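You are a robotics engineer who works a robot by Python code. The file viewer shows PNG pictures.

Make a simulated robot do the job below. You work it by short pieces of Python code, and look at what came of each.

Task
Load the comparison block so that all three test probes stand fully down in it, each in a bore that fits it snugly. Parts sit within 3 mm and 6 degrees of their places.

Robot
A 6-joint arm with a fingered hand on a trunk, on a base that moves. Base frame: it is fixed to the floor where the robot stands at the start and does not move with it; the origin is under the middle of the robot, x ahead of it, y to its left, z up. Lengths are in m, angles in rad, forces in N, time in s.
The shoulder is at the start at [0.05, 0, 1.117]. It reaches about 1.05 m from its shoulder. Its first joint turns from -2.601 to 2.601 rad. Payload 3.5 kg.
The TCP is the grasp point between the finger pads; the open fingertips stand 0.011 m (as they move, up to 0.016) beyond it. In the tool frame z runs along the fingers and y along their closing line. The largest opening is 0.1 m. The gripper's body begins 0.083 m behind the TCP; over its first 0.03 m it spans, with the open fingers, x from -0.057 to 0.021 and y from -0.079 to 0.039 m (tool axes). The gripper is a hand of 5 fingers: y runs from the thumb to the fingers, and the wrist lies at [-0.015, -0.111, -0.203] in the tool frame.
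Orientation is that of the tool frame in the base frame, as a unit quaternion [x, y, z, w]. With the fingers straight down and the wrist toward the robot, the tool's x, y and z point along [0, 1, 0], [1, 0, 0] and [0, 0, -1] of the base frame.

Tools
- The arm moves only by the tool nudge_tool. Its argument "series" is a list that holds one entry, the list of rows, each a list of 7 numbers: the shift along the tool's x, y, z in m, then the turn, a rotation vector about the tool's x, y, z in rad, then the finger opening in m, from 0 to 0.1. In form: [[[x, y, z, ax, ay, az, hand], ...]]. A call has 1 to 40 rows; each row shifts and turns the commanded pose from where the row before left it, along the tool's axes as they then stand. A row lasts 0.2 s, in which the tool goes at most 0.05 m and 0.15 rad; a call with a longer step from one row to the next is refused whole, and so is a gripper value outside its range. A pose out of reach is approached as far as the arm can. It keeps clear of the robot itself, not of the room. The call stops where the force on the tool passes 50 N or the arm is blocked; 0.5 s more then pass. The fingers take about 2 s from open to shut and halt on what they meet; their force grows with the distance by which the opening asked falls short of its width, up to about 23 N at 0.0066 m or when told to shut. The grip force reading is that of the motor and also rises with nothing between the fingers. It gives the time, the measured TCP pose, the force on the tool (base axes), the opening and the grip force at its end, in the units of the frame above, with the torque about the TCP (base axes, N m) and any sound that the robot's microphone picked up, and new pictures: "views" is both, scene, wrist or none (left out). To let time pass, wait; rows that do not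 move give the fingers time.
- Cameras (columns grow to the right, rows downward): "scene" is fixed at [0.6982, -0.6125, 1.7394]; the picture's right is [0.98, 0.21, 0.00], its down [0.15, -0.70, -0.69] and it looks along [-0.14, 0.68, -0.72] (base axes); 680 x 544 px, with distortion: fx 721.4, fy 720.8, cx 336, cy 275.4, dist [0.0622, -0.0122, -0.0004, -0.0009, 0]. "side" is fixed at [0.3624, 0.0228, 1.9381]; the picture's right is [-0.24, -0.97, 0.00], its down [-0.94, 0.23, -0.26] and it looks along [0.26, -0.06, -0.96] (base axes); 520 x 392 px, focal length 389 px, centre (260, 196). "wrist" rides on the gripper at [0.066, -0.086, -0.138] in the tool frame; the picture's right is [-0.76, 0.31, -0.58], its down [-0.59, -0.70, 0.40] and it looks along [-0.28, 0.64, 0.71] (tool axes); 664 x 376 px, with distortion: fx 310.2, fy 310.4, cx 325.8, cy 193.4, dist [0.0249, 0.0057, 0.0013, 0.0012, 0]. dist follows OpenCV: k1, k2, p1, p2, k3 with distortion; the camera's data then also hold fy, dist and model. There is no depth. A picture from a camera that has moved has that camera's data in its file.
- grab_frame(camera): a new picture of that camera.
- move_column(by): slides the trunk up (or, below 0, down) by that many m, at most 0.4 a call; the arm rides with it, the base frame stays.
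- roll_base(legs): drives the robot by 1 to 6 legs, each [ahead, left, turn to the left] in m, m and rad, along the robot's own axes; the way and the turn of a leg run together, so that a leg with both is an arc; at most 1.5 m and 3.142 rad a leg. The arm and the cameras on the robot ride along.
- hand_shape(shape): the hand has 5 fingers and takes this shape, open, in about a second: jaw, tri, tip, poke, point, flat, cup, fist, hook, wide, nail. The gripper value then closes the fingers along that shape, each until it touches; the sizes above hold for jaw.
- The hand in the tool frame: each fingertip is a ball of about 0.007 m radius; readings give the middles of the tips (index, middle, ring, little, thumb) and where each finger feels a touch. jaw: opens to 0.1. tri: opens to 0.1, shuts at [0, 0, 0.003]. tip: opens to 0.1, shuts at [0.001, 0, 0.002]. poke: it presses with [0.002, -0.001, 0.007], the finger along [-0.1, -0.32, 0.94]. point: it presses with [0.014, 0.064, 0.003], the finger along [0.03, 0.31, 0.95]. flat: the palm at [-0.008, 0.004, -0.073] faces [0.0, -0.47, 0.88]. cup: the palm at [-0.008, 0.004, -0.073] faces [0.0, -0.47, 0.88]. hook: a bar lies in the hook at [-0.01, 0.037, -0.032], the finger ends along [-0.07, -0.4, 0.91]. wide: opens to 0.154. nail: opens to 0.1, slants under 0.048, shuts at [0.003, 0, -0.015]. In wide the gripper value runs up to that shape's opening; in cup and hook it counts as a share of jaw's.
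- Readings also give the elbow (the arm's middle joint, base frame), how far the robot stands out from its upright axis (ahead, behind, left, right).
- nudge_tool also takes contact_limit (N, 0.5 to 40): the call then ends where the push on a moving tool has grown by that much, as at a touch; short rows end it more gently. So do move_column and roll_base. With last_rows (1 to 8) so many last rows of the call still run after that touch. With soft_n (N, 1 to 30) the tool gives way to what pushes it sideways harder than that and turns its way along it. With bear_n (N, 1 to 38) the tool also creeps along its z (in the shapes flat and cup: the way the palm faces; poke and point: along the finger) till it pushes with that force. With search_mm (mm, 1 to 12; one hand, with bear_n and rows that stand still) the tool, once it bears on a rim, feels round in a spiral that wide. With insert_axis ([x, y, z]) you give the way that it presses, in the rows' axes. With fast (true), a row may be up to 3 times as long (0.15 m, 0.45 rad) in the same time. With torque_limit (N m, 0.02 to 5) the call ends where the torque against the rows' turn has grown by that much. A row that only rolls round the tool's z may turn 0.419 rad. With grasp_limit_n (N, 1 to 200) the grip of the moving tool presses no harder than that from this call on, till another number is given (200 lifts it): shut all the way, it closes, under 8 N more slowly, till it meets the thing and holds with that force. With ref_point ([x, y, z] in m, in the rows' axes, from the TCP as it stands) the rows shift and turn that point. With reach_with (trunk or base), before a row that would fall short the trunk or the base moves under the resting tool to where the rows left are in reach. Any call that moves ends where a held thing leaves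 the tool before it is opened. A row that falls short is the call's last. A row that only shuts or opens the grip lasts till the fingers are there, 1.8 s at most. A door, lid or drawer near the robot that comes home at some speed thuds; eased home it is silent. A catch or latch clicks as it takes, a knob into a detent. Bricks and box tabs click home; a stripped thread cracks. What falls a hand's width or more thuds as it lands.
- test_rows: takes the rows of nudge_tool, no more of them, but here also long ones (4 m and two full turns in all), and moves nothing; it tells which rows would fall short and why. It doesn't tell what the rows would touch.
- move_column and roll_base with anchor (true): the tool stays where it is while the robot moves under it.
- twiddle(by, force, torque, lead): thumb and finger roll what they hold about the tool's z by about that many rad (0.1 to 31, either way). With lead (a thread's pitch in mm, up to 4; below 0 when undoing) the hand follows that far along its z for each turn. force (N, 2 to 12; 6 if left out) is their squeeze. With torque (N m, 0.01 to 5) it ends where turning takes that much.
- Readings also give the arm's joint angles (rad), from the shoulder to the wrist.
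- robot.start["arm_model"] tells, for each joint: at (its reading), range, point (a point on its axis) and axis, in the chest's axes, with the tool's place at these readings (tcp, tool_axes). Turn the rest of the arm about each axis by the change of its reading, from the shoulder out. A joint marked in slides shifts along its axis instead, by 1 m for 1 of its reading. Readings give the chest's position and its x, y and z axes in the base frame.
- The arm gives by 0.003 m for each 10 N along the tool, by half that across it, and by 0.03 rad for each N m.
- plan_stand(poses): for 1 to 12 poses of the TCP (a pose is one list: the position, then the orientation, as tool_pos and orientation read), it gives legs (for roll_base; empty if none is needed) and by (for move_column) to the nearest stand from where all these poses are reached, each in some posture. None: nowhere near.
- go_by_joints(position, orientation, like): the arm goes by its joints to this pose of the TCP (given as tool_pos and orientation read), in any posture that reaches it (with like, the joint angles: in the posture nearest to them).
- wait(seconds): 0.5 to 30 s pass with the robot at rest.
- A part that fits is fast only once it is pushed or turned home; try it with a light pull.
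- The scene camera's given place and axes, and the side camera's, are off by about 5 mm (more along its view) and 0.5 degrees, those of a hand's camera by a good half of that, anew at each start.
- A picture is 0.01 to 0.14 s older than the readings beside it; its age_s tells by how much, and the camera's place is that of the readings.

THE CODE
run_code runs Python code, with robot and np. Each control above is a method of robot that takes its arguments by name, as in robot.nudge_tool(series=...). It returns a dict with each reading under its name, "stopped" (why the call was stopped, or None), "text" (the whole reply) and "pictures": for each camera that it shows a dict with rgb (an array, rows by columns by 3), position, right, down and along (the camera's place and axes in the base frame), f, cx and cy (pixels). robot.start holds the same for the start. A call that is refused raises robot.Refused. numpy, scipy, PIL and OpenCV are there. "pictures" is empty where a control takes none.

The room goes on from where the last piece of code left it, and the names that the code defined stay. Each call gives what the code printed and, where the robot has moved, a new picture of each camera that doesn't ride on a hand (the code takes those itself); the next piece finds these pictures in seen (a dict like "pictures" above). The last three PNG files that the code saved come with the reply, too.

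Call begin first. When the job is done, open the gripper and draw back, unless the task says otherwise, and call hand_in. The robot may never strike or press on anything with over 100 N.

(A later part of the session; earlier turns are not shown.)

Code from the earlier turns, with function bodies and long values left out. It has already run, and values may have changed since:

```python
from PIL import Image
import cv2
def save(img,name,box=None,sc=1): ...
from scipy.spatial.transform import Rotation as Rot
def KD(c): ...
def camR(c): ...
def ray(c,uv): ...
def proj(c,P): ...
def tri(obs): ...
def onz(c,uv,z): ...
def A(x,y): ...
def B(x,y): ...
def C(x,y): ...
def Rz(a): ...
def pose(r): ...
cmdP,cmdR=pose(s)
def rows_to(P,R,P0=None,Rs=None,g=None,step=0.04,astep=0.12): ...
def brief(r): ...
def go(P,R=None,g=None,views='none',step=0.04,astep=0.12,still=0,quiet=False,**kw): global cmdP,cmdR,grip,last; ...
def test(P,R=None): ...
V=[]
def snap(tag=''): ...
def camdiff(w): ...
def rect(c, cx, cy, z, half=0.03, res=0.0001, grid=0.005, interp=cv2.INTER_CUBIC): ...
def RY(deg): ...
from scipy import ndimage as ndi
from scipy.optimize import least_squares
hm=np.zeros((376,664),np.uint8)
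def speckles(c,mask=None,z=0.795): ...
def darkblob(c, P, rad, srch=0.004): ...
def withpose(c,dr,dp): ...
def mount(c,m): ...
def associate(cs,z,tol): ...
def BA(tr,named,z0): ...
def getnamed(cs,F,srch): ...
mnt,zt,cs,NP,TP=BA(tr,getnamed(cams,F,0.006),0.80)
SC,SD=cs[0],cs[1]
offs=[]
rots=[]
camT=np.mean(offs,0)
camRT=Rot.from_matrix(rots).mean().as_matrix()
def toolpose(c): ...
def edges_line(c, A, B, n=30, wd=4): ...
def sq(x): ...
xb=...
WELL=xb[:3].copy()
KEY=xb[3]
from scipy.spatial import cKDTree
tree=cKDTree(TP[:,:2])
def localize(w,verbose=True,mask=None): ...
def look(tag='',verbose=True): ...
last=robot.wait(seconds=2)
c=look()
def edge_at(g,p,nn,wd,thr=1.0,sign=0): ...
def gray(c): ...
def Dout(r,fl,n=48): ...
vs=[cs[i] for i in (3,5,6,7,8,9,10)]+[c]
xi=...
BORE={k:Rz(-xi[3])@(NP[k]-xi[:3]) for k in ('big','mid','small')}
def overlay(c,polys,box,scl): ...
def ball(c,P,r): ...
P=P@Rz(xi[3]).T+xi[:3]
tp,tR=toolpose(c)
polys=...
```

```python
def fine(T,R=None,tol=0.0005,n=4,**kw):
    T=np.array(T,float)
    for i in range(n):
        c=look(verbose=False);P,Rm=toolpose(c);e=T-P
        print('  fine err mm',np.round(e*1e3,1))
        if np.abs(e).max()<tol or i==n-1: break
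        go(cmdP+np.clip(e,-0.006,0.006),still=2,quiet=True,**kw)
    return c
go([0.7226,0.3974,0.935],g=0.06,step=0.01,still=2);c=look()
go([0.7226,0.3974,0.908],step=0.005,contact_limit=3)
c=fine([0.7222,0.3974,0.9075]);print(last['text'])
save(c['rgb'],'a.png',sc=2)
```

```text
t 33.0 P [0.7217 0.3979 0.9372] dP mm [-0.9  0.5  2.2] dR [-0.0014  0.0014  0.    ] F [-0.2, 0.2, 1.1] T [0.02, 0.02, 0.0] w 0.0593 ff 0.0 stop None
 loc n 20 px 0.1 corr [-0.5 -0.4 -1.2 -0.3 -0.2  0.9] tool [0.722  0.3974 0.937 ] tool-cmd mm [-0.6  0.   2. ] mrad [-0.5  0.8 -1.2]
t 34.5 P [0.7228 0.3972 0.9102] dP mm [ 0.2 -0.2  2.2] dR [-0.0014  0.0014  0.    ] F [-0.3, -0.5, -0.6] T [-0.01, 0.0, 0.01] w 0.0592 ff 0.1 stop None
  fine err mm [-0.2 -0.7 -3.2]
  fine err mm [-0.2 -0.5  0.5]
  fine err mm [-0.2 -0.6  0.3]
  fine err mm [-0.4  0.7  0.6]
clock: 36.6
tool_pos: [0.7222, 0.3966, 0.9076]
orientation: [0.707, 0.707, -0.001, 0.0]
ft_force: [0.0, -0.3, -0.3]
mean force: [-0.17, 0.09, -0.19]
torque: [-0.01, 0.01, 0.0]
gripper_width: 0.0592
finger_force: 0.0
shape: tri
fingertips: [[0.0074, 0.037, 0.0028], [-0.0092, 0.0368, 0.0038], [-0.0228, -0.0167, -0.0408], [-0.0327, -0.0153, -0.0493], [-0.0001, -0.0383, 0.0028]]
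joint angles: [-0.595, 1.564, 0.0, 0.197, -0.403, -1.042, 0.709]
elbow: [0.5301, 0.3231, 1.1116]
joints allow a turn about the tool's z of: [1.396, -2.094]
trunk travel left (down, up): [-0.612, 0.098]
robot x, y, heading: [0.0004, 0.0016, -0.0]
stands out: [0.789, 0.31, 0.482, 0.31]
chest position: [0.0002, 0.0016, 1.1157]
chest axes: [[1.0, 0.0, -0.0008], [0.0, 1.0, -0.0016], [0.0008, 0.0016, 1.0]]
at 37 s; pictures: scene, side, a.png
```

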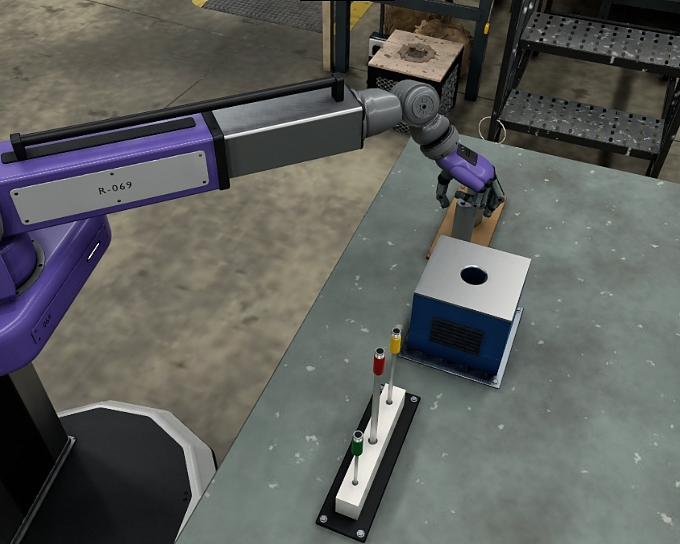

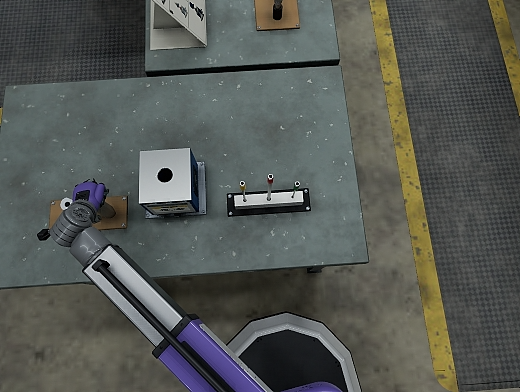

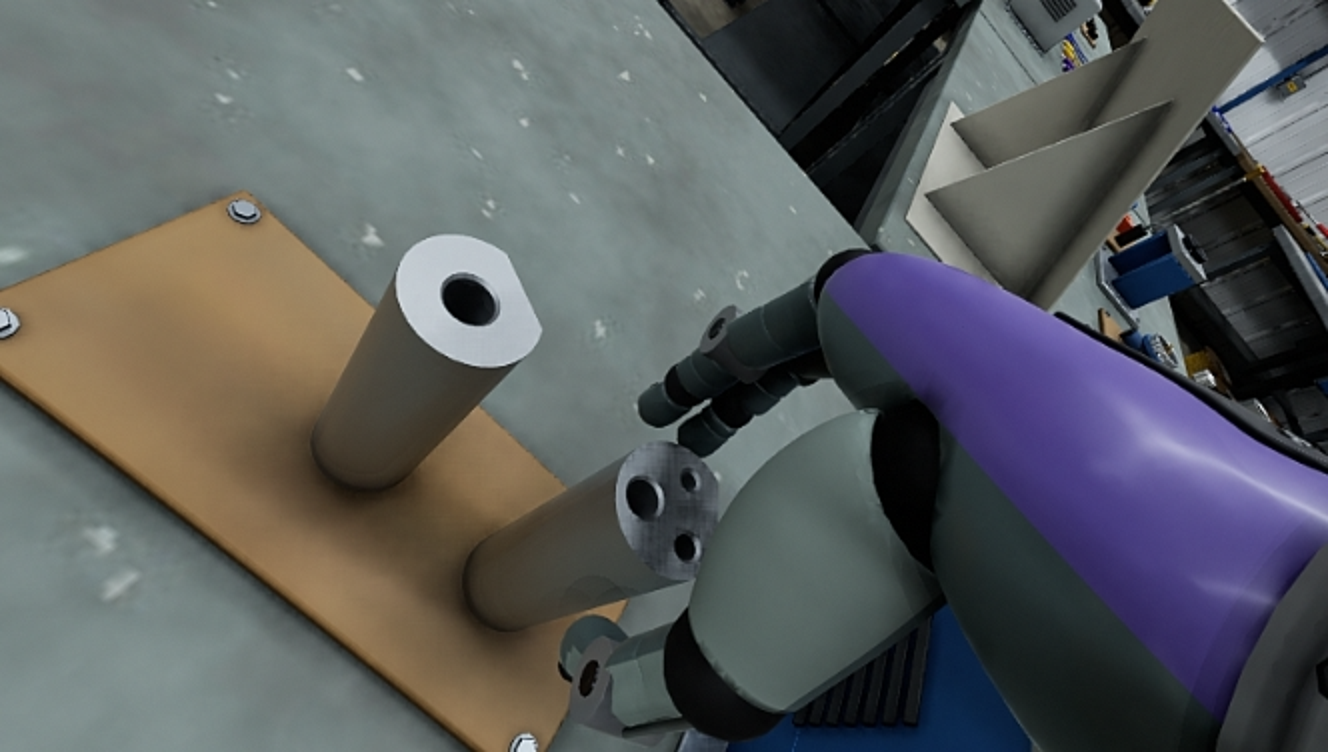

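```python
def lines(r,keys=('fingertips','touch','sound','feel','hear')):
    for l in r['text'].split('\n'):
        if any(k in l for k in keys): print('   ',l)
for g in (0.046,0.040,0.036,0.032,0.026):
    go(cmdP,g=g,still=2);lines(last)
c=look();save(c['rgb'],'a.png',(180,160,400,376),5)
```

```text
t 38.0 P [0.7222 0.3966 0.9076] dP mm [0.2 1.  2. ] dR [-0.0014  0.0014  0.    ] F [0.2, 0.3, 0.0] T [-0.03, 0.02, -0.03] w 0.0461 ff 0.0 stop None
    fingertips: [[0.0088, 0.0304, 0.0042], [-0.0093, 0.0298, 0.0039], [-0.0237, -0.0157, -0.0411], [-0.0327, -0.0153, -0.0493], [0.0005, -0.0311, 0.0023]]
t 39.0 P [0.7222 0.3966 0.9076] dP mm [0.2 1.  2. ] dR [-0.0014  0.0014  0.    ] F [0.7, -1.0, -0.2] T [-0.01, 0.02, 0.02] w 0.0406 ff 0.1 stop None
    fingertips: [[0.0073, 0.0271, 0.0037], [-0.0097, 0.0263, 0.0038], [-0.0234, -0.0164, -0.0416], [-0.0327, -0.0153, -0.0493], [-0.0002, -0.0268, 0.0025]]
t 40.3 P [0.722  0.3966 0.9079] dP mm [-0.   1.   2.3] dR [-0.0014  0.0014  0.    ] F [-0.5, -0.4, 0.4] T [0.0, 0.03, -0.01] w 0.0336 ff 1.4 stop None
    fingertips: [[0.0086, 0.0237, 0.0039], [-0.0095, 0.024, 0.0043], [-0.0222, -0.0188, -0.0481], [-0.032, -0.0176, -0.0572], [-0.0004, -0.0235, 0.0028]]
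    touch: [[0.0063, 0.0182, 0.0038], [-0.0062, 0.0186, 0.004], -, -, [-0.0003, -0.0184, 0.003]]
t 41.4 P [0.7221 0.3966 0.9079] dP mm [0.1 1.  2.3] dR [-0.0014  0.0014  0.    ] F [-0.3, 0.6, 0.8] T [0.0, -0.02, -0.04] w 0.0315 ff 2.6 stop None
    fingertips: [[0.0091, 0.023, 0.0031], [-0.0086, 0.0232, 0.0038], [-0.0231, -0.0194, -0.053], [-0.0319, -0.0173, -0.0599], [-0.0004, -0.0235, 0.0028]]
    touch: [[0.0068, 0.0184, 0.004], [-0.0071, 0.018, 0.0032], -, -, [0.0001, -0.0173, 0.0029]]
t 42.7 P [0.7221 0.3967 0.9078] dP mm [0.1 1.1 2.2] dR [-0.0014  0.0014  0.    ] F [-0.2, 0.6, -0.1] T [-0.01, -0.01, 0.0] w 0.0298 ff 12.3 stop None
    fingertips: [[0.0091, 0.0223, 0.0042], [-0.0108, 0.0229, 0.004], [-0.0218, -0.0192, -0.0547], [-0.0319, -0.0173, -0.062], [-0.0008, -0.0232, 0.0032]]
    touch: [[0.0068, 0.018, 0.004], [-0.0077, 0.0179, 0.004], -, -, [-0.0012, -0.0177, 0.0033]]
 loc n 15 px 0.1 corr [-0.8 -0.6 -0.7  0.4 -1.   0.7] tool [0.7225 0.3968 0.9071] tool-cmd mm [0.5 1.3 1.5] mrad [-1.4  0.2 -1.5]
at 43 s; pictures: scene, side, a.png
```

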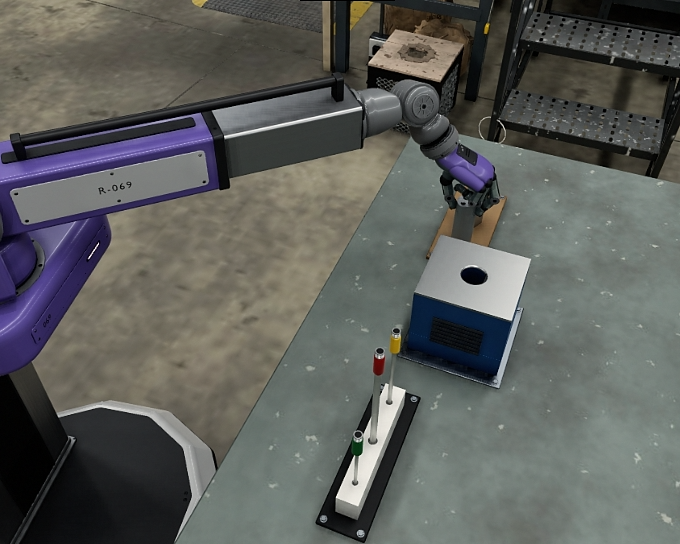

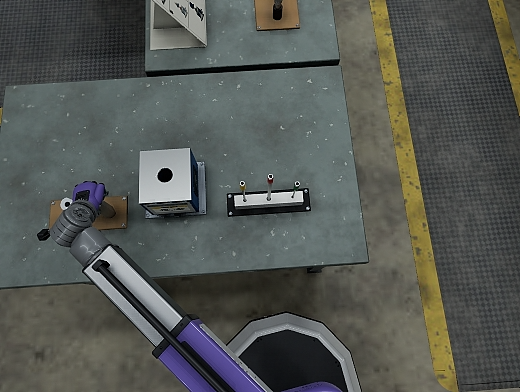

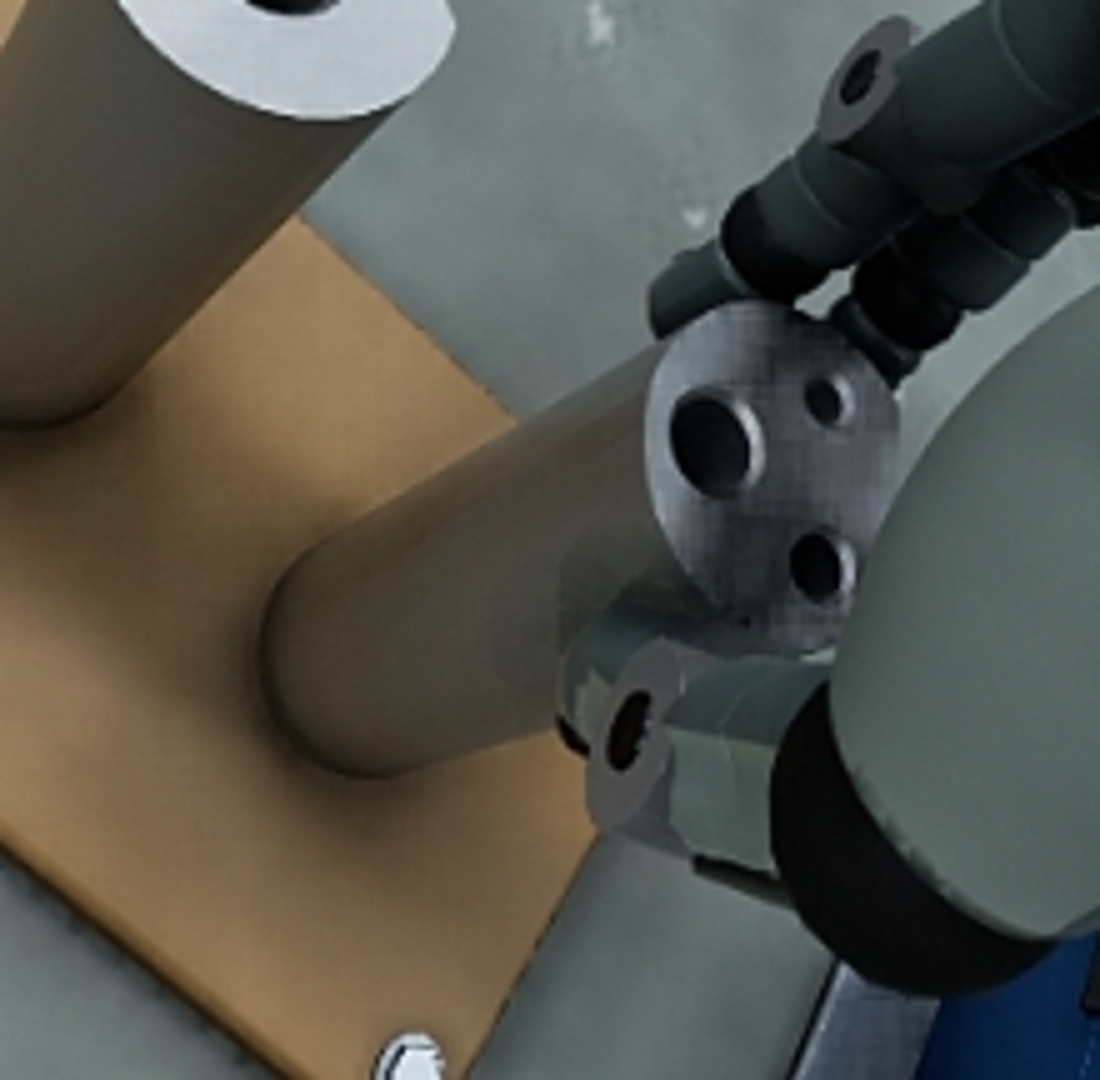

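```python
go(cmdP,g=0.023,still=2);lines(last)
cg=look()
go(cmdP+[0,0,0.012],step=0.004,still=4);lines(last,('touch','mean','sound'))
c=look()
last=robot.wait(seconds=2);brief(last);c2=look()
save(np.hstack([overlay(x,[],(200,180,400,360),3) for x in (cg,c,c2)]),'a.png')
```

```text
t 43.5 P [0.722  0.3967 0.9077] dP mm [-0.   1.1  2.1] dR [-0.0014  0.0014  0.    ] F [-1.4, -0.1, -0.3] T [-0.01, 0.04, 0.0] w 0.0291 ff 22.4 stop None
    fingertips: [[0.0094, 0.0208, 0.0033], [-0.0086, 0.022, 0.0029], [-0.0218, -0.0192, -0.0547], [-0.0319, -0.0173, -0.062], [-0.0008, -0.0232, 0.0032]]
    touch: [[0.0074, 0.0174, 0.0039], [-0.0076, 0.0182, 0.0043], -, -, [0.0, -0.0187, 0.0027]]
 loc n 16 px 0.09 corr [-0.5 -0.5 -0.6  0.3 -1.2  0.7] tool [0.7223 0.3968 0.9071] tool-cmd mm [0.3 1.2 1.4] mrad [-1.4  0.9 -1.7]
t 45.1 P [0.7206 0.3969 0.9202] dP mm [-1.4  1.3  2.6] dR [-0.0014  0.0014  0.    ] F [0.0, -0.2, -2.6] T [-0.04, 0.01, 0.01] w 0.0284 ff 19.8 stop None
    mean force: [-0.01, 0.15, -2.44]
    touch: [[0.007, 0.0172, 0.0046], [-0.0071, 0.019, 0.0043], -, -, [0.0004, -0.0176, 0.0029]]
 loc n 17 px 0.08 corr [-0.3  0.5 -0.5 -0.6  0.1 -0.4] tool [0.7212 0.3967 0.9199] tool-cmd mm [-0.8  1.1  2.3] mrad [-0.8  1.2 -1.1]
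t 47.1 P [0.7206 0.3969 0.9202] dP mm [-1.4  1.3  2.6] dR [-0.0014  0.0014  0.    ] F [-0.3, -0.2, -2.3] T [0.0, -0.01, 0.02] w 0.0283 ff 18.7 stop None
 loc n 17 px 0.07 corr [-0.2  0.5 -0.5 -0.6  0.  -0.3] tool [0.7212 0.3966 0.9199] tool-cmd mm [-0.8  1.1  2.3] mrad [-0.6  1.2 -1.1]
at 47 s; pictures: scene, side, a.png
```

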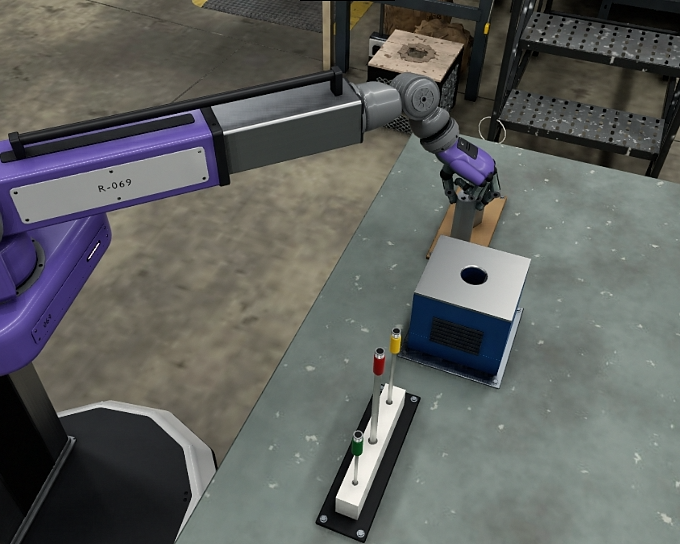

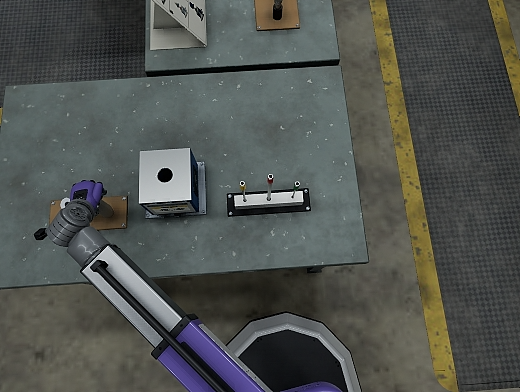

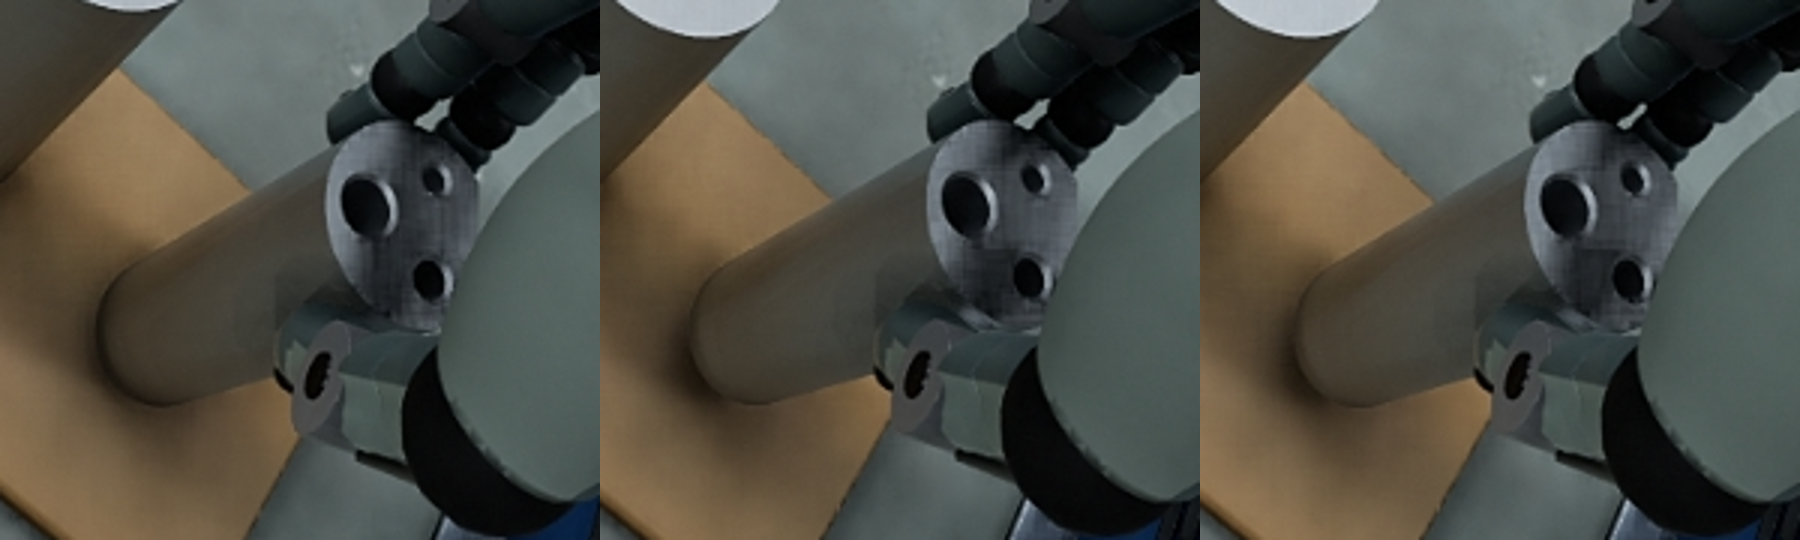

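```python
go([cmdP[0],cmdP[1],1.07],step=0.015,still=1)
YAWI=np.degrees(KEY-xi[3]);print(YAWI)
go([WELL[0],WELL[1],1.07],RY(YAWI),step=0.015,astep=0.07,still=3);lines(last,('touch','mean','sound'))
c=look()
scn=robot.grab_frame(camera='scene')['pictures']['scene']
def SCN():
    x=dict(SC);x['rgb']=robot.grab_frame(camera='scene')['pictures']['scene']['rgb'];return x
def SDN():
    x=dict(SD);x['rgb']=robot.grab_frame(camera='side')['pictures']['side']['rgb'];return x
k=SCN()
save(overlay(c,[],(160,160,400,376),4),'a.png');save(overlay(k,[],(410,130,550,310),5),'b.png')
```

```text
t 49.7 P [0.7213 0.3962 1.0726] dP mm [-0.7  0.6  2.6] dR [-0.0014  0.0014  0.    ] F [-0.4, 0.0, -2.7] T [0.01, 0.02, -0.02] w 0.0283 ff 19.0 stop None
63.48993171331187
t 53.6 P [0.7479 0.1935 1.0727] dP mm [ 0.1 -0.7  2.7] dR [-0.0024 -0.0015 -0.0016] F [-0.9, 0.0, -2.8] T [-0.01, 0.04, 0.0] w 0.0279 ff 18.4 stop None
    mean force: [-0.09, 0.0, -2.6]
    touch: [[0.007, 0.018, 0.0042], [-0.0072, 0.0196, 0.0041], -, -, [-0.0001, -0.0176, 0.0035]]
 loc n 21 px 0.09 corr [ 0.8 -0.7  0.7 -0.5  0.3  0.4] tool [0.7483 0.1951 1.0735] tool-cmd mm [0.5 0.9 3.5] mrad [-4.3 -0.6 -0.4]
at 54 s; pictures: scene, side, a.png, b.png
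```

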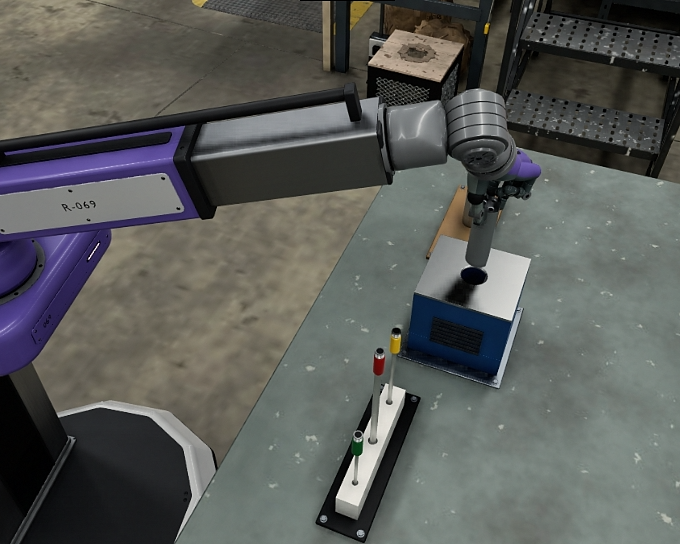

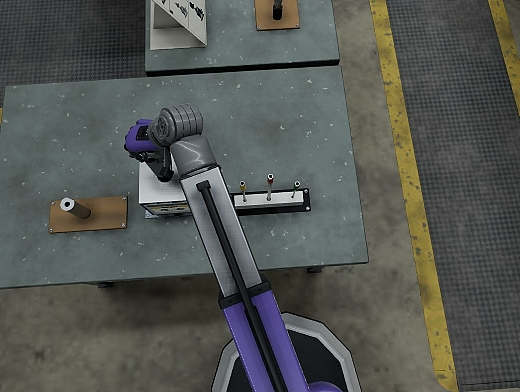

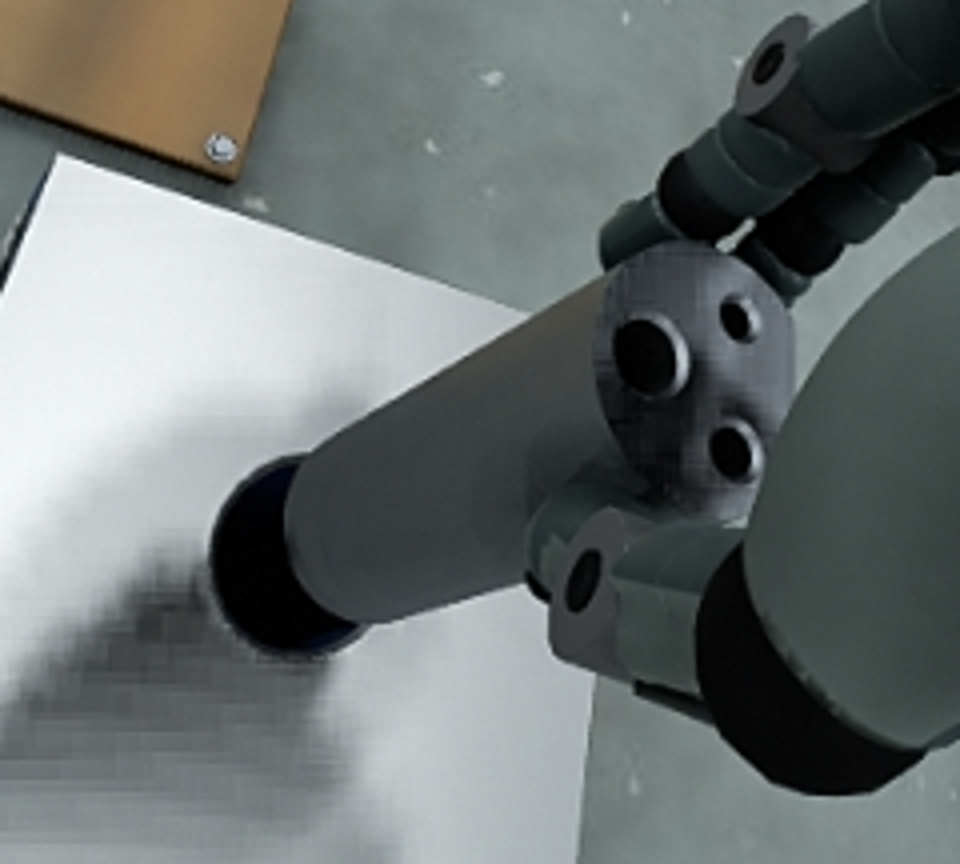

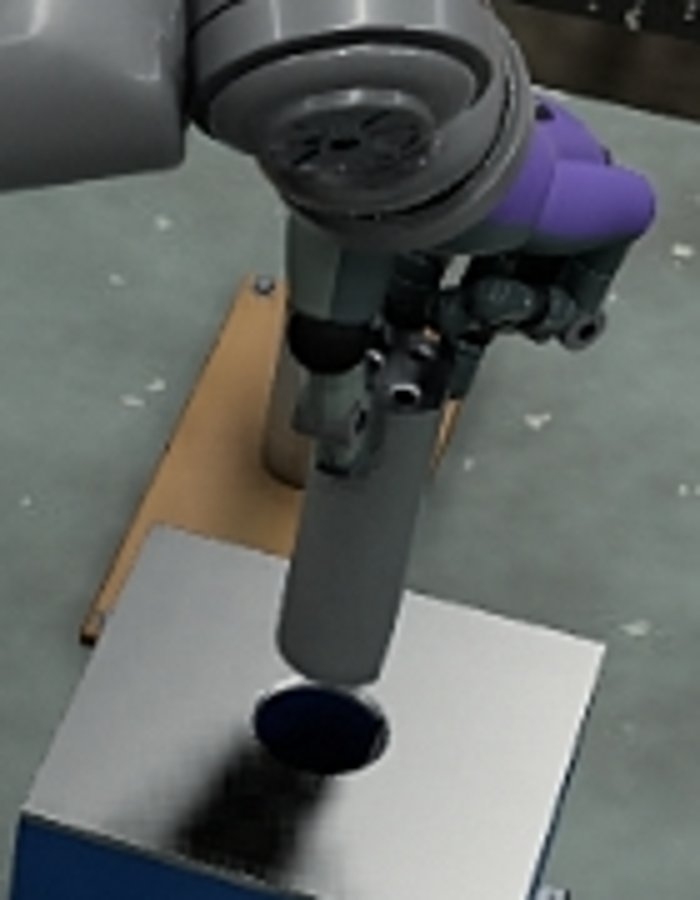

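```python
RI,FL,HI=0.0189,0.015,0.110
def ins_model(c,P0,R):
    # points and tangents (insert frame, origin top centre) of the visible outline
    o=R.T@(c['position']-P0)
    P,T=Dout(RI,FL,72);N=np.c_[T[:,1],-T[:,0],0*T[:,0]]
    front=((o-P)*N).sum(1)>0.15*np.linalg.norm(o[:2])
    out={'top':(P,T),'bot':(P[front]-[0,0,HI],T[front])}
    ao=np.arctan2(o[1],o[0]);da=np.arccos(RI/np.linalg.norm(o[:2]));a0=np.arccos(FL/RI)
    for nm,a in(('s1',ao+da),('s2',ao-da)):
        a=(a+np.pi)%(2*np.pi)-np.pi
        if abs(a)<a0:
            cand=[np.array([FL,sg*RI*np.sin(a0)]) for sg in(1,-1)]
            ang=[np.arctan2(np.cross(-o[:2],q-o[:2]),np.dot(-o[:2],q-o[:2])) for q in cand]
            q=cand[int(np.argmax(np.abs(ang)))]
        else: q=RI*np.array([np.cos(a),np.sin(a)])
        z=-np.linspace(0.02,HI-0.004,30)
        out[nm]=(np.c_[0*z+q[0],0*z+q[1],z],np.c_[0*z,0*z,0*z+1])
    return out
BOREP={'big':np.array([-0.0098,0,0]),'mid':np.array([0.0047,-0.0094,0]),'small':np.array([0.0047,0.0094,0])}
tp,tR=toolpose(cg);insT=tR.T@(xi[:3]-tp);insRT=tR.T@Rz(xi[3])
def fit_ins(c,k,P0,R,show=True):
    gs=[gray(c),gray(k)]
    for wd in (4,2,1.5):
        E=[]
        for ci,cc in enumerate((c,k)):
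            M=ins_model(cc,P0,R)
            for nm,(P,T) in M.items():
                if ci==1 and nm=='top': continue
                Pw=P@R.T+P0;p=proj(cc,Pw);q=proj(cc,Pw+T@R.T*1e-4);d=q-p;d/=np.linalg.norm(d,axis=1,keepdims=True);nn=np.c_[-d[:,1],d[:,0]]
                for j in range(len(P)):
                    if ci==0 and nm!='top' and p[j,0]>288 and p[j,1]>270: continue
                    if ci==0 and nm=='top' and p[j,1]>262: continue
                    if ci==1 and P[j,2]>-0.035: continue
                    e=edge_at(gs[ci],p[j],nn[j],min(wd,2) if nm=='top' else wd,0.6)
                    if e is not None: E.append((ci,P[j],e,nn[j]))
        G=[(cc,np.array([e[1] for e in E if e[0]==ci]),np.array([e[2] for e in E if e[0]==ci]),np.array([e[3] for e in E if e[0]==ci])) for ci,cc in enumerate((c,k))]
        def f(x):
            R2=Rot.from_rotvec(x[:3]).as_matrix()@R
            return np.concatenate([((proj(cc,P@R2.T+P0+x[3:])-U)*nn).sum(1) for cc,P,U,nn in G if len(P)]+[x[:3]*3,x[3:]*30])
        so=least_squares(f,np.zeros(6),loss='cauchy',f_scale=0.3,x_scale=0.001)
        R=Rot.from_rotvec(so.x[:3]).as_matrix()@R;P0=P0+so.x[3:]
    bot=P0+R@[0,0,-HI]
    print(' ins top-well mm',np.round((P0-WELL)*1e3,1),'bot-well',np.round((bot-WELL)*1e3,1),'tilt deg',np.round(np.degrees(R[:2,2]),2),'yaw-key',np.round(np.degrees(np.arctan2(R[1,0],R[0,0])-KEY),2),'res',np.round(np.median(np.abs(so.fun)),2),len(E))
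    if show:
        ims=[]
        a=np.linspace(0,2*np.pi,60);ring=np.c_[np.cos(a),np.sin(a),0*a]
        for cc,box,scl in((c,(190,200,380,350),5),(k,(435,160,535,310),5)):
            polys=[(P@R.T+P0,(255,0,0)) for P,T in ins_model(cc,P0,R).values()]+[(WELL+0.0215*ring,(0,255,0))]
            polys+=[((BOREP[n]+r*ring[::3])@R.T+P0,(255,255,0)) for n,r in(('big',0.0063),('mid',0.0047),('small',0.004))]
            ims.append(overlay(cc,polys,box,scl))
        save(np.hstack(ims),'a.png')
    return P0,R
tp,tR=toolpose(c)
iP,iR=fit_ins(c,k,tp+tR@insT,tR@insRT)
print(insT,tR.T@(iP-tp))
```

```text
ins top-well mm [  0.6   1.  144.7] bot-well [ 0.8  0.8 34.7] tilt deg [-0.1   0.12] yaw-key 7.76 res 0.16 209
[-0.0002  0.0002 -0.0092] [-0.0001  0.0002 -0.0091]
at 54 s; pictures: a.png
```

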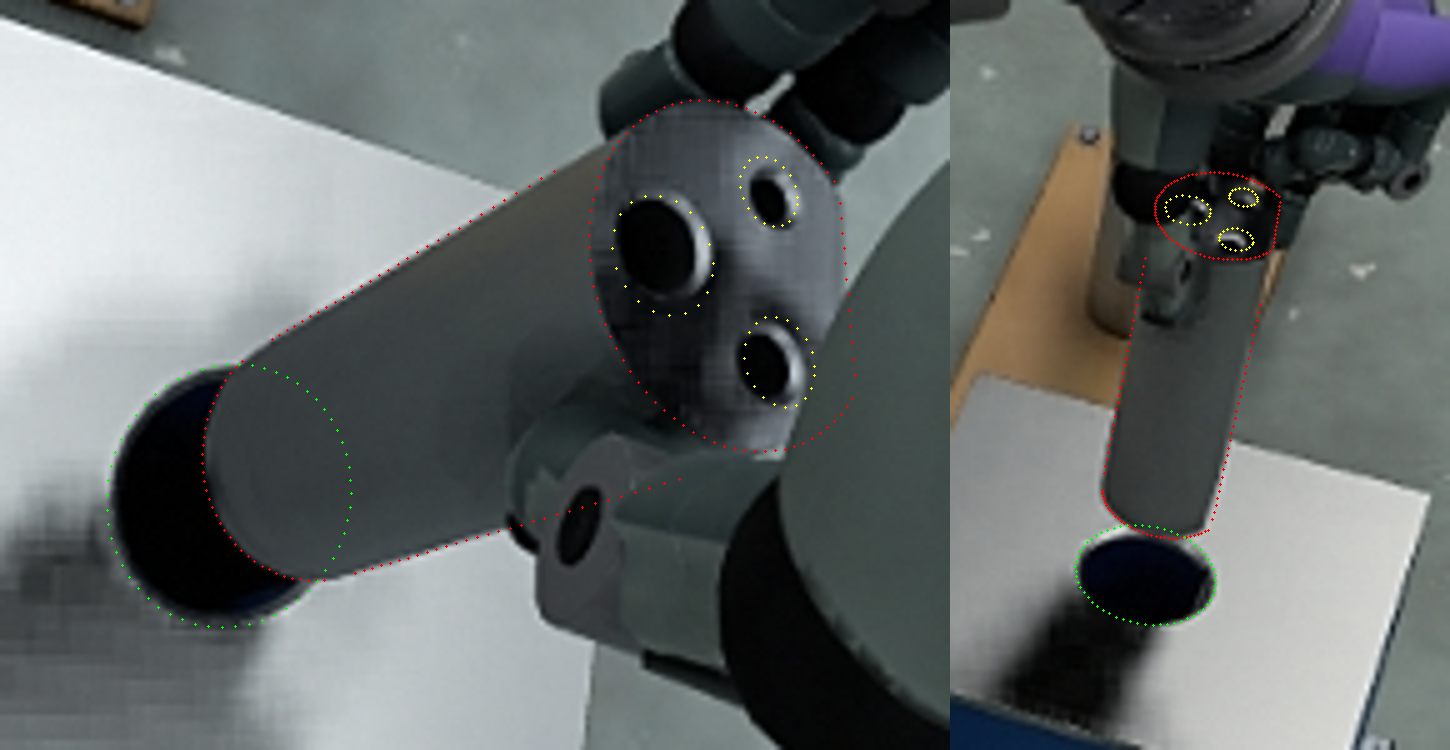

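```python
def bores_yaw(c,P0,yaw):
    im=rect(c,P0[0],P0[1],P0[2],0.022,0.0001,0)
    g=cv2.GaussianBlur(im.astype(np.float32).mean(2),(0,0),3);n=g.shape[0];out={}
    yy,xx=np.mgrid[:n,:n];X=P0[0]+0.022-(yy+.5)*1e-4;Y=P0[1]+0.022-(xx+.5)*1e-4
    for nm,r in(('big',0.005),('mid',0.0034),('small',0.0027)):
        Q=P0+Rz(yaw)@BOREP[nm]
        m=np.hypot(X-Q[0],Y-Q[1])<r+0.0015
        lo=np.percentile(g[m],15);hi=np.percentile(g[m],85)
        d=(g<lo+0.25*(hi-lo))&m;lab,_=ndi.label(d);d=lab==np.argmax(np.bincount(lab[lab>0]))
        out[nm]=np.array([X[d].mean(),Y[d].mean()]);im[d^ndi.binary_erosion(d)]=(255,0,0)
    A_=np.array([BOREP[k][:2] for k in out]);B_=np.array(list(out.values()));A_=A_-A_.mean(0);B0=B_-B_.mean(0)
    a=np.arctan2((A_[:,0]*B0[:,1]-A_[:,1]*B0[:,0]).sum(),(A_*B0).sum())
    v=out['small']-out['mid']
    return np.degrees(a),np.degrees(np.arctan2(v[1],v[0]))-90,im
a1,b1,i1=bores_yaw(cg,xi[:3],xi[3]);a2,b2,i2=bores_yaw(c,iP,KEY)
print(a1,b1,np.degrees(xi[3]),'|',a2,b2,np.degrees(KEY))
save(np.hstack([i1,i2]),'a.png',sc=1.5)
```

```text
-72.46151935984916 -72.71016590010395 -73.4142402034638 | -8.35647153911748 -9.061724336447895 -9.924308490151942
at 54 s; pictures: a.png
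```

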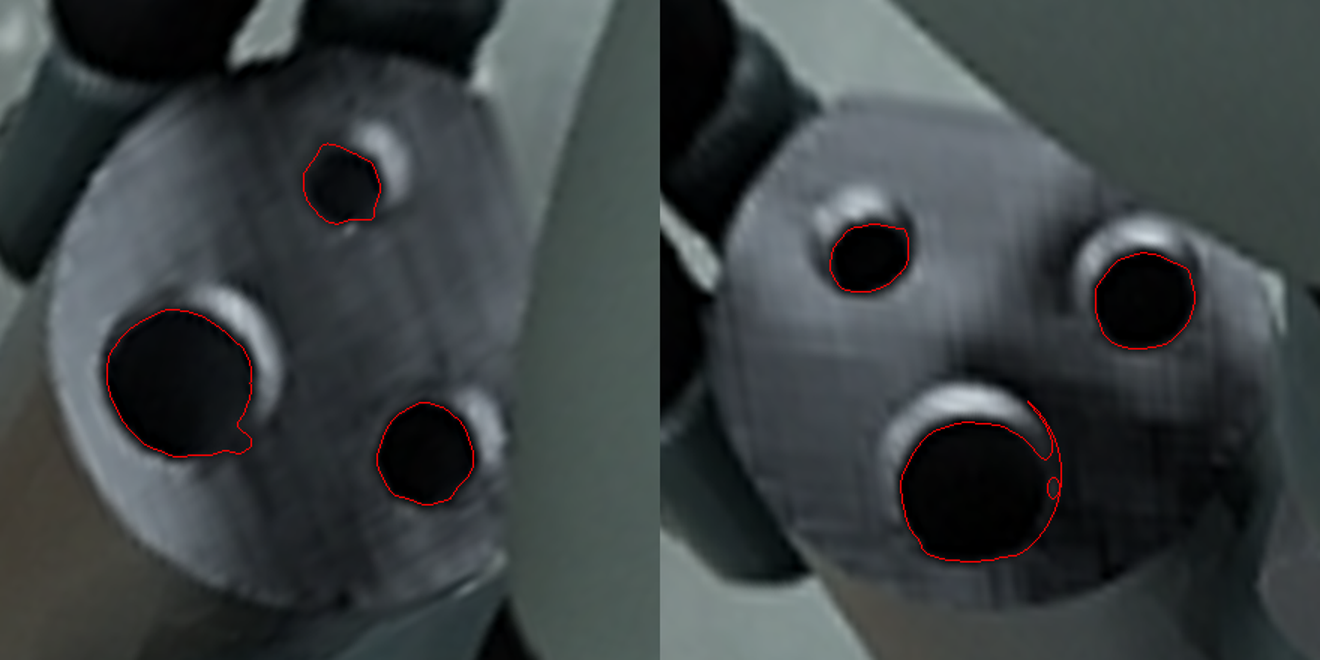

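```python
import inspect
def measure_ins(show=True):
    c=look(verbose=False);k=SCN();tp,tR=toolpose(c)
    P0=tp+tR@insT;R=tR@insRT
    gs=[gray(c),gray(k)]
    for wd in (3,2,1.5):
        E=[]
        for ci,cc in enumerate((c,k)):
            for nm,(P,T) in ins_model(cc,P0,R).items():
                if ci==1 and nm=='top': continue
                Pw=P@R.T+P0;p=proj(cc,Pw);q=proj(cc,Pw+T@R.T*1e-4);d=q-p;d/=np.linalg.norm(d,axis=1,keepdims=True);nn=np.c_[-d[:,1],d[:,0]]
                for j in range(len(P)):
                    if Pw[j,2]<WELL[2]+0.002: continue
                    if ci==0 and nm!='top' and p[j,0]>288 and p[j,1]>270: continue
                    if ci==0 and nm=='top' and p[j,1]>262: continue
                    if ci==1 and P[j,2]>-0.035: continue
                    e=edge_at(gs[ci],p[j],nn[j],min(wd,2) if nm=='top' else wd,0.6)
                    if e is not None: E.append((ci,P[j],e,nn[j]))
        G=[(cc,np.array([e[1] for e in E if e[0]==ci]),np.array([e[2] for e in E if e[0]==ci]),np.array([e[3] for e in E if e[0]==ci])) for ci,cc in enumerate((c,k))]
        def f(x):
            R2=Rot.from_rotvec([x[0],x[1],0]).as_matrix()@R
            return np.concatenate([((proj(cc,P@R2.T+P0+x[2:])-U)*nn).sum(1) for cc,P,U,nn in G if len(P)]+[x[:2]*3,x[2:]*100])
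        so=least_squares(f,np.zeros(5),loss='cauchy',f_scale=0.3,x_scale=0.001)
        R=Rot.from_rotvec([so.x[0],so.x[1],0]).as_matrix()@R;P0=P0+so.x[2:]
    bot=P0+R@[0,0,-HI]
    print(' ins top-well mm',np.round((P0-WELL)*1e3,1),'bot-well',np.round((bot-WELL)*1e3,1),'tilt deg',np.round(np.degrees(R[:2,2]),2),'in tool',np.round(tR.T@(P0-tp)*1e3,1),'res',np.round(np.median(np.abs(so.fun)),2),len(E))
    if show:
        ims=[];a=np.linspace(0,2*np.pi,60);ring=np.c_[np.cos(a),np.sin(a),0*a]
        for cc,box,scl in((c,(190,200,380,350),5),(k,(435,160,535,310),5)):
            polys=[(P@R.T+P0,(255,0,0)) for P,T in ins_model(cc,P0,R).values()]+[(WELL+0.0215*ring,(0,255,0))]
            ims.append(overlay(cc,polys,box,scl))
        save(np.hstack(ims),'a.png')
    return P0,R,bot
iP,iR,bot=measure_ins()
go(cmdP+np.r_[WELL[:2]-bot[:2],WELL[2]+0.008-bot[2]],step=0.004,still=2)
iP,iR,bot=measure_ins()
go(cmdP+np.r_[WELL[:2]-bot[:2],WELL[2]+0.003-bot[2]],step=0.002,still=2)
iP,iR,bot=measure_ins()
```

```text
ins top-well mm [  1.1   1.2 144. ] bot-well [ 1.1  0.9 34. ] tilt deg [-0.    0.12] in tool [-0.5  0.5 -8.4] res 0.21 208
t 55.5 P [0.7481 0.1929 1.0474] dP mm [ 1.5 -0.4  3.4] dR [-0.0044 -0.001  -0.0035] F [0.2, -0.3, -3.0] T [0.0, 0.02, 0.01] w 0.0284 ff 20.2 stop None
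 ins top-well mm [  0.9   0.6 118.5] bot-well [0.8 0.2 8.5] tilt deg [0.05 0.23] in tool [-0.2  0.6 -9. ] res 0.17 210
t 56.6 P [0.7468 0.1938 1.0424] dP mm [1.  0.7 3.8] dR [-0.0044 -0.001  -0.0035] F [-0.4, 0.8, -2.6] T [0.0, -0.04, 0.0] w 0.0283 ff 19.2 stop None
 ins top-well mm [ -0.3  -0.2 114.1] bot-well [ 0.2 -0.3  4.1] tilt deg [-0.23  0.04] in tool [ -0.1   0.  -10. ] res 0.19 209
at 57 s; pictures: scene, side, a.png
```

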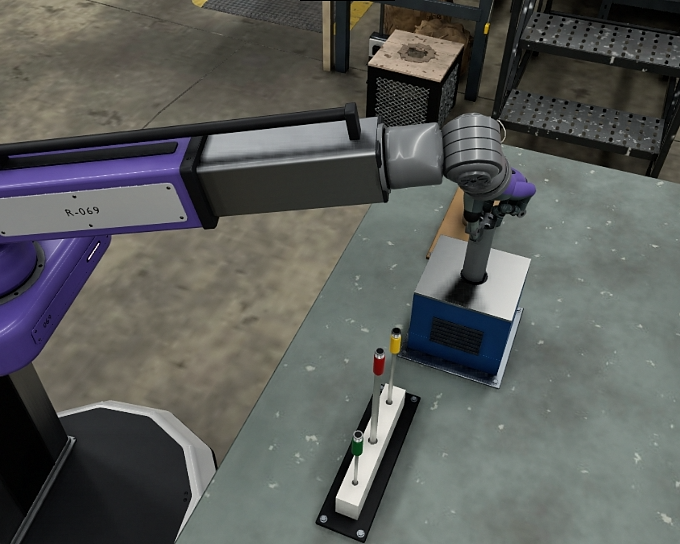

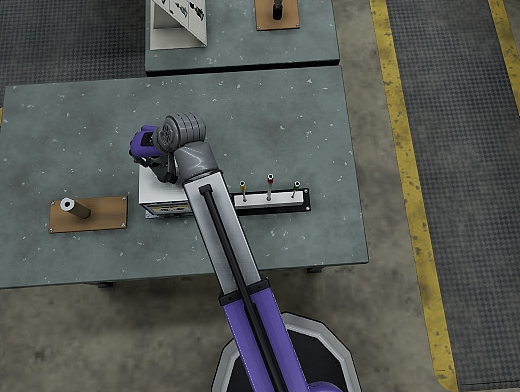

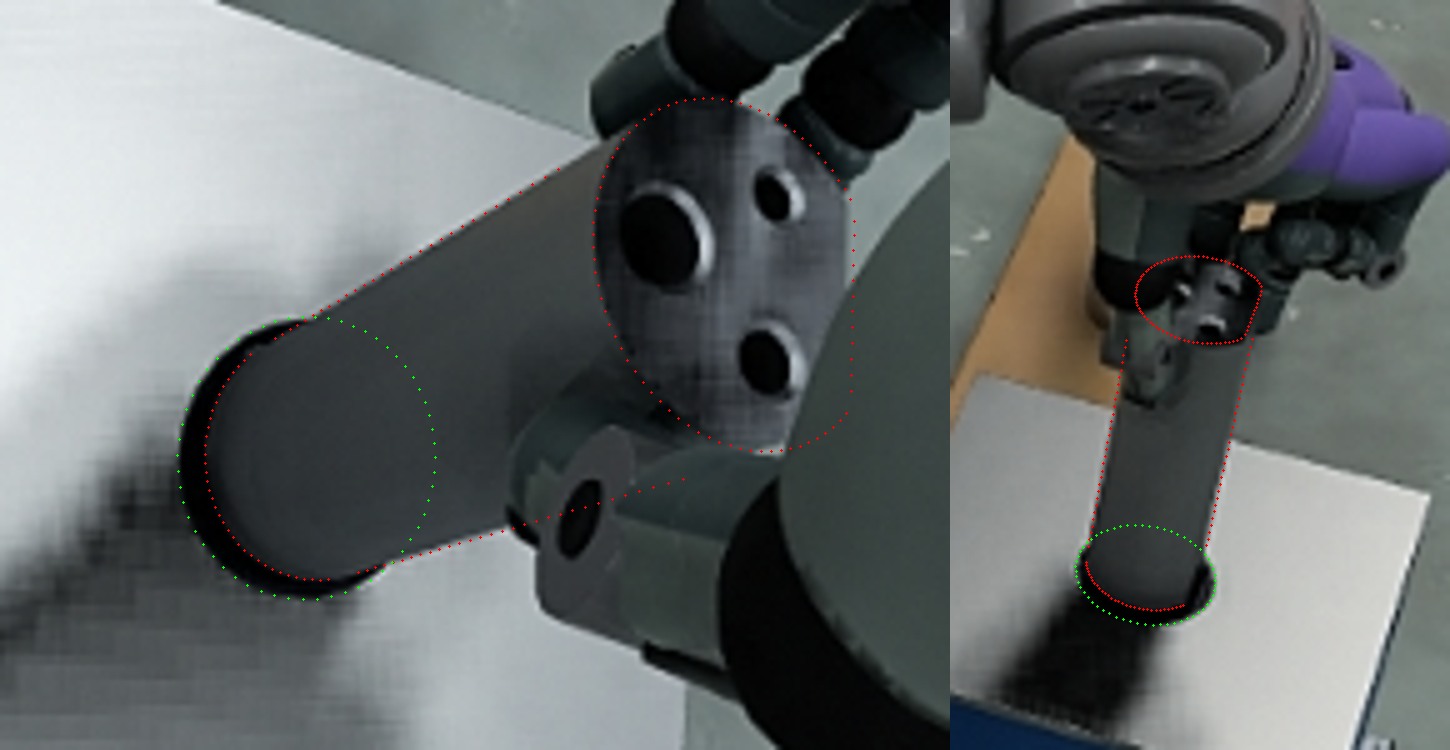

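```python
def down(d,lim=4,step=0.002,dxy=(0,0)):
    global cmdP
    p0=cmdP.copy();m0=np.array(last['tool_pos'])
    r=go(cmdP+[dxy[0],dxy[1],-d],step=step,contact_limit=lim,still=0)
    lines(r,('sound','hear','contact'))
    return r
r=down(0.016,4,0.001)
last=robot.wait(seconds=0.5);brief(last)
iP,iR,bot=measure_ins()
```

```text
t 60.3 P [0.7448 0.1938 1.0259] dP mm [-1.   0.7  3.3] dR [-0.0024 -0.0015 -0.0035] F [0.1, -0.9, -3.2] T [0.02, -0.03, 0.01] w 0.0286 ff 20.0 stop None
t 60.8 P [0.7453 0.1937 1.0257] dP mm [-0.5  0.6  3.1] dR [-0.0024 -0.0015 -0.0035] F [0.5, 0.1, -2.9] T [0.02, -0.01, -0.02] w 0.0285 ff 19.1 stop None
 ins top-well mm [ 0.7  0.6 96.1] bot-well [ -0.6  -1.1 -13.9] tilt deg [0.65 0.87] in tool [-1.3  1.  -8.5] res 0.2 123
at 61 s; pictures: scene, side, a.png
```

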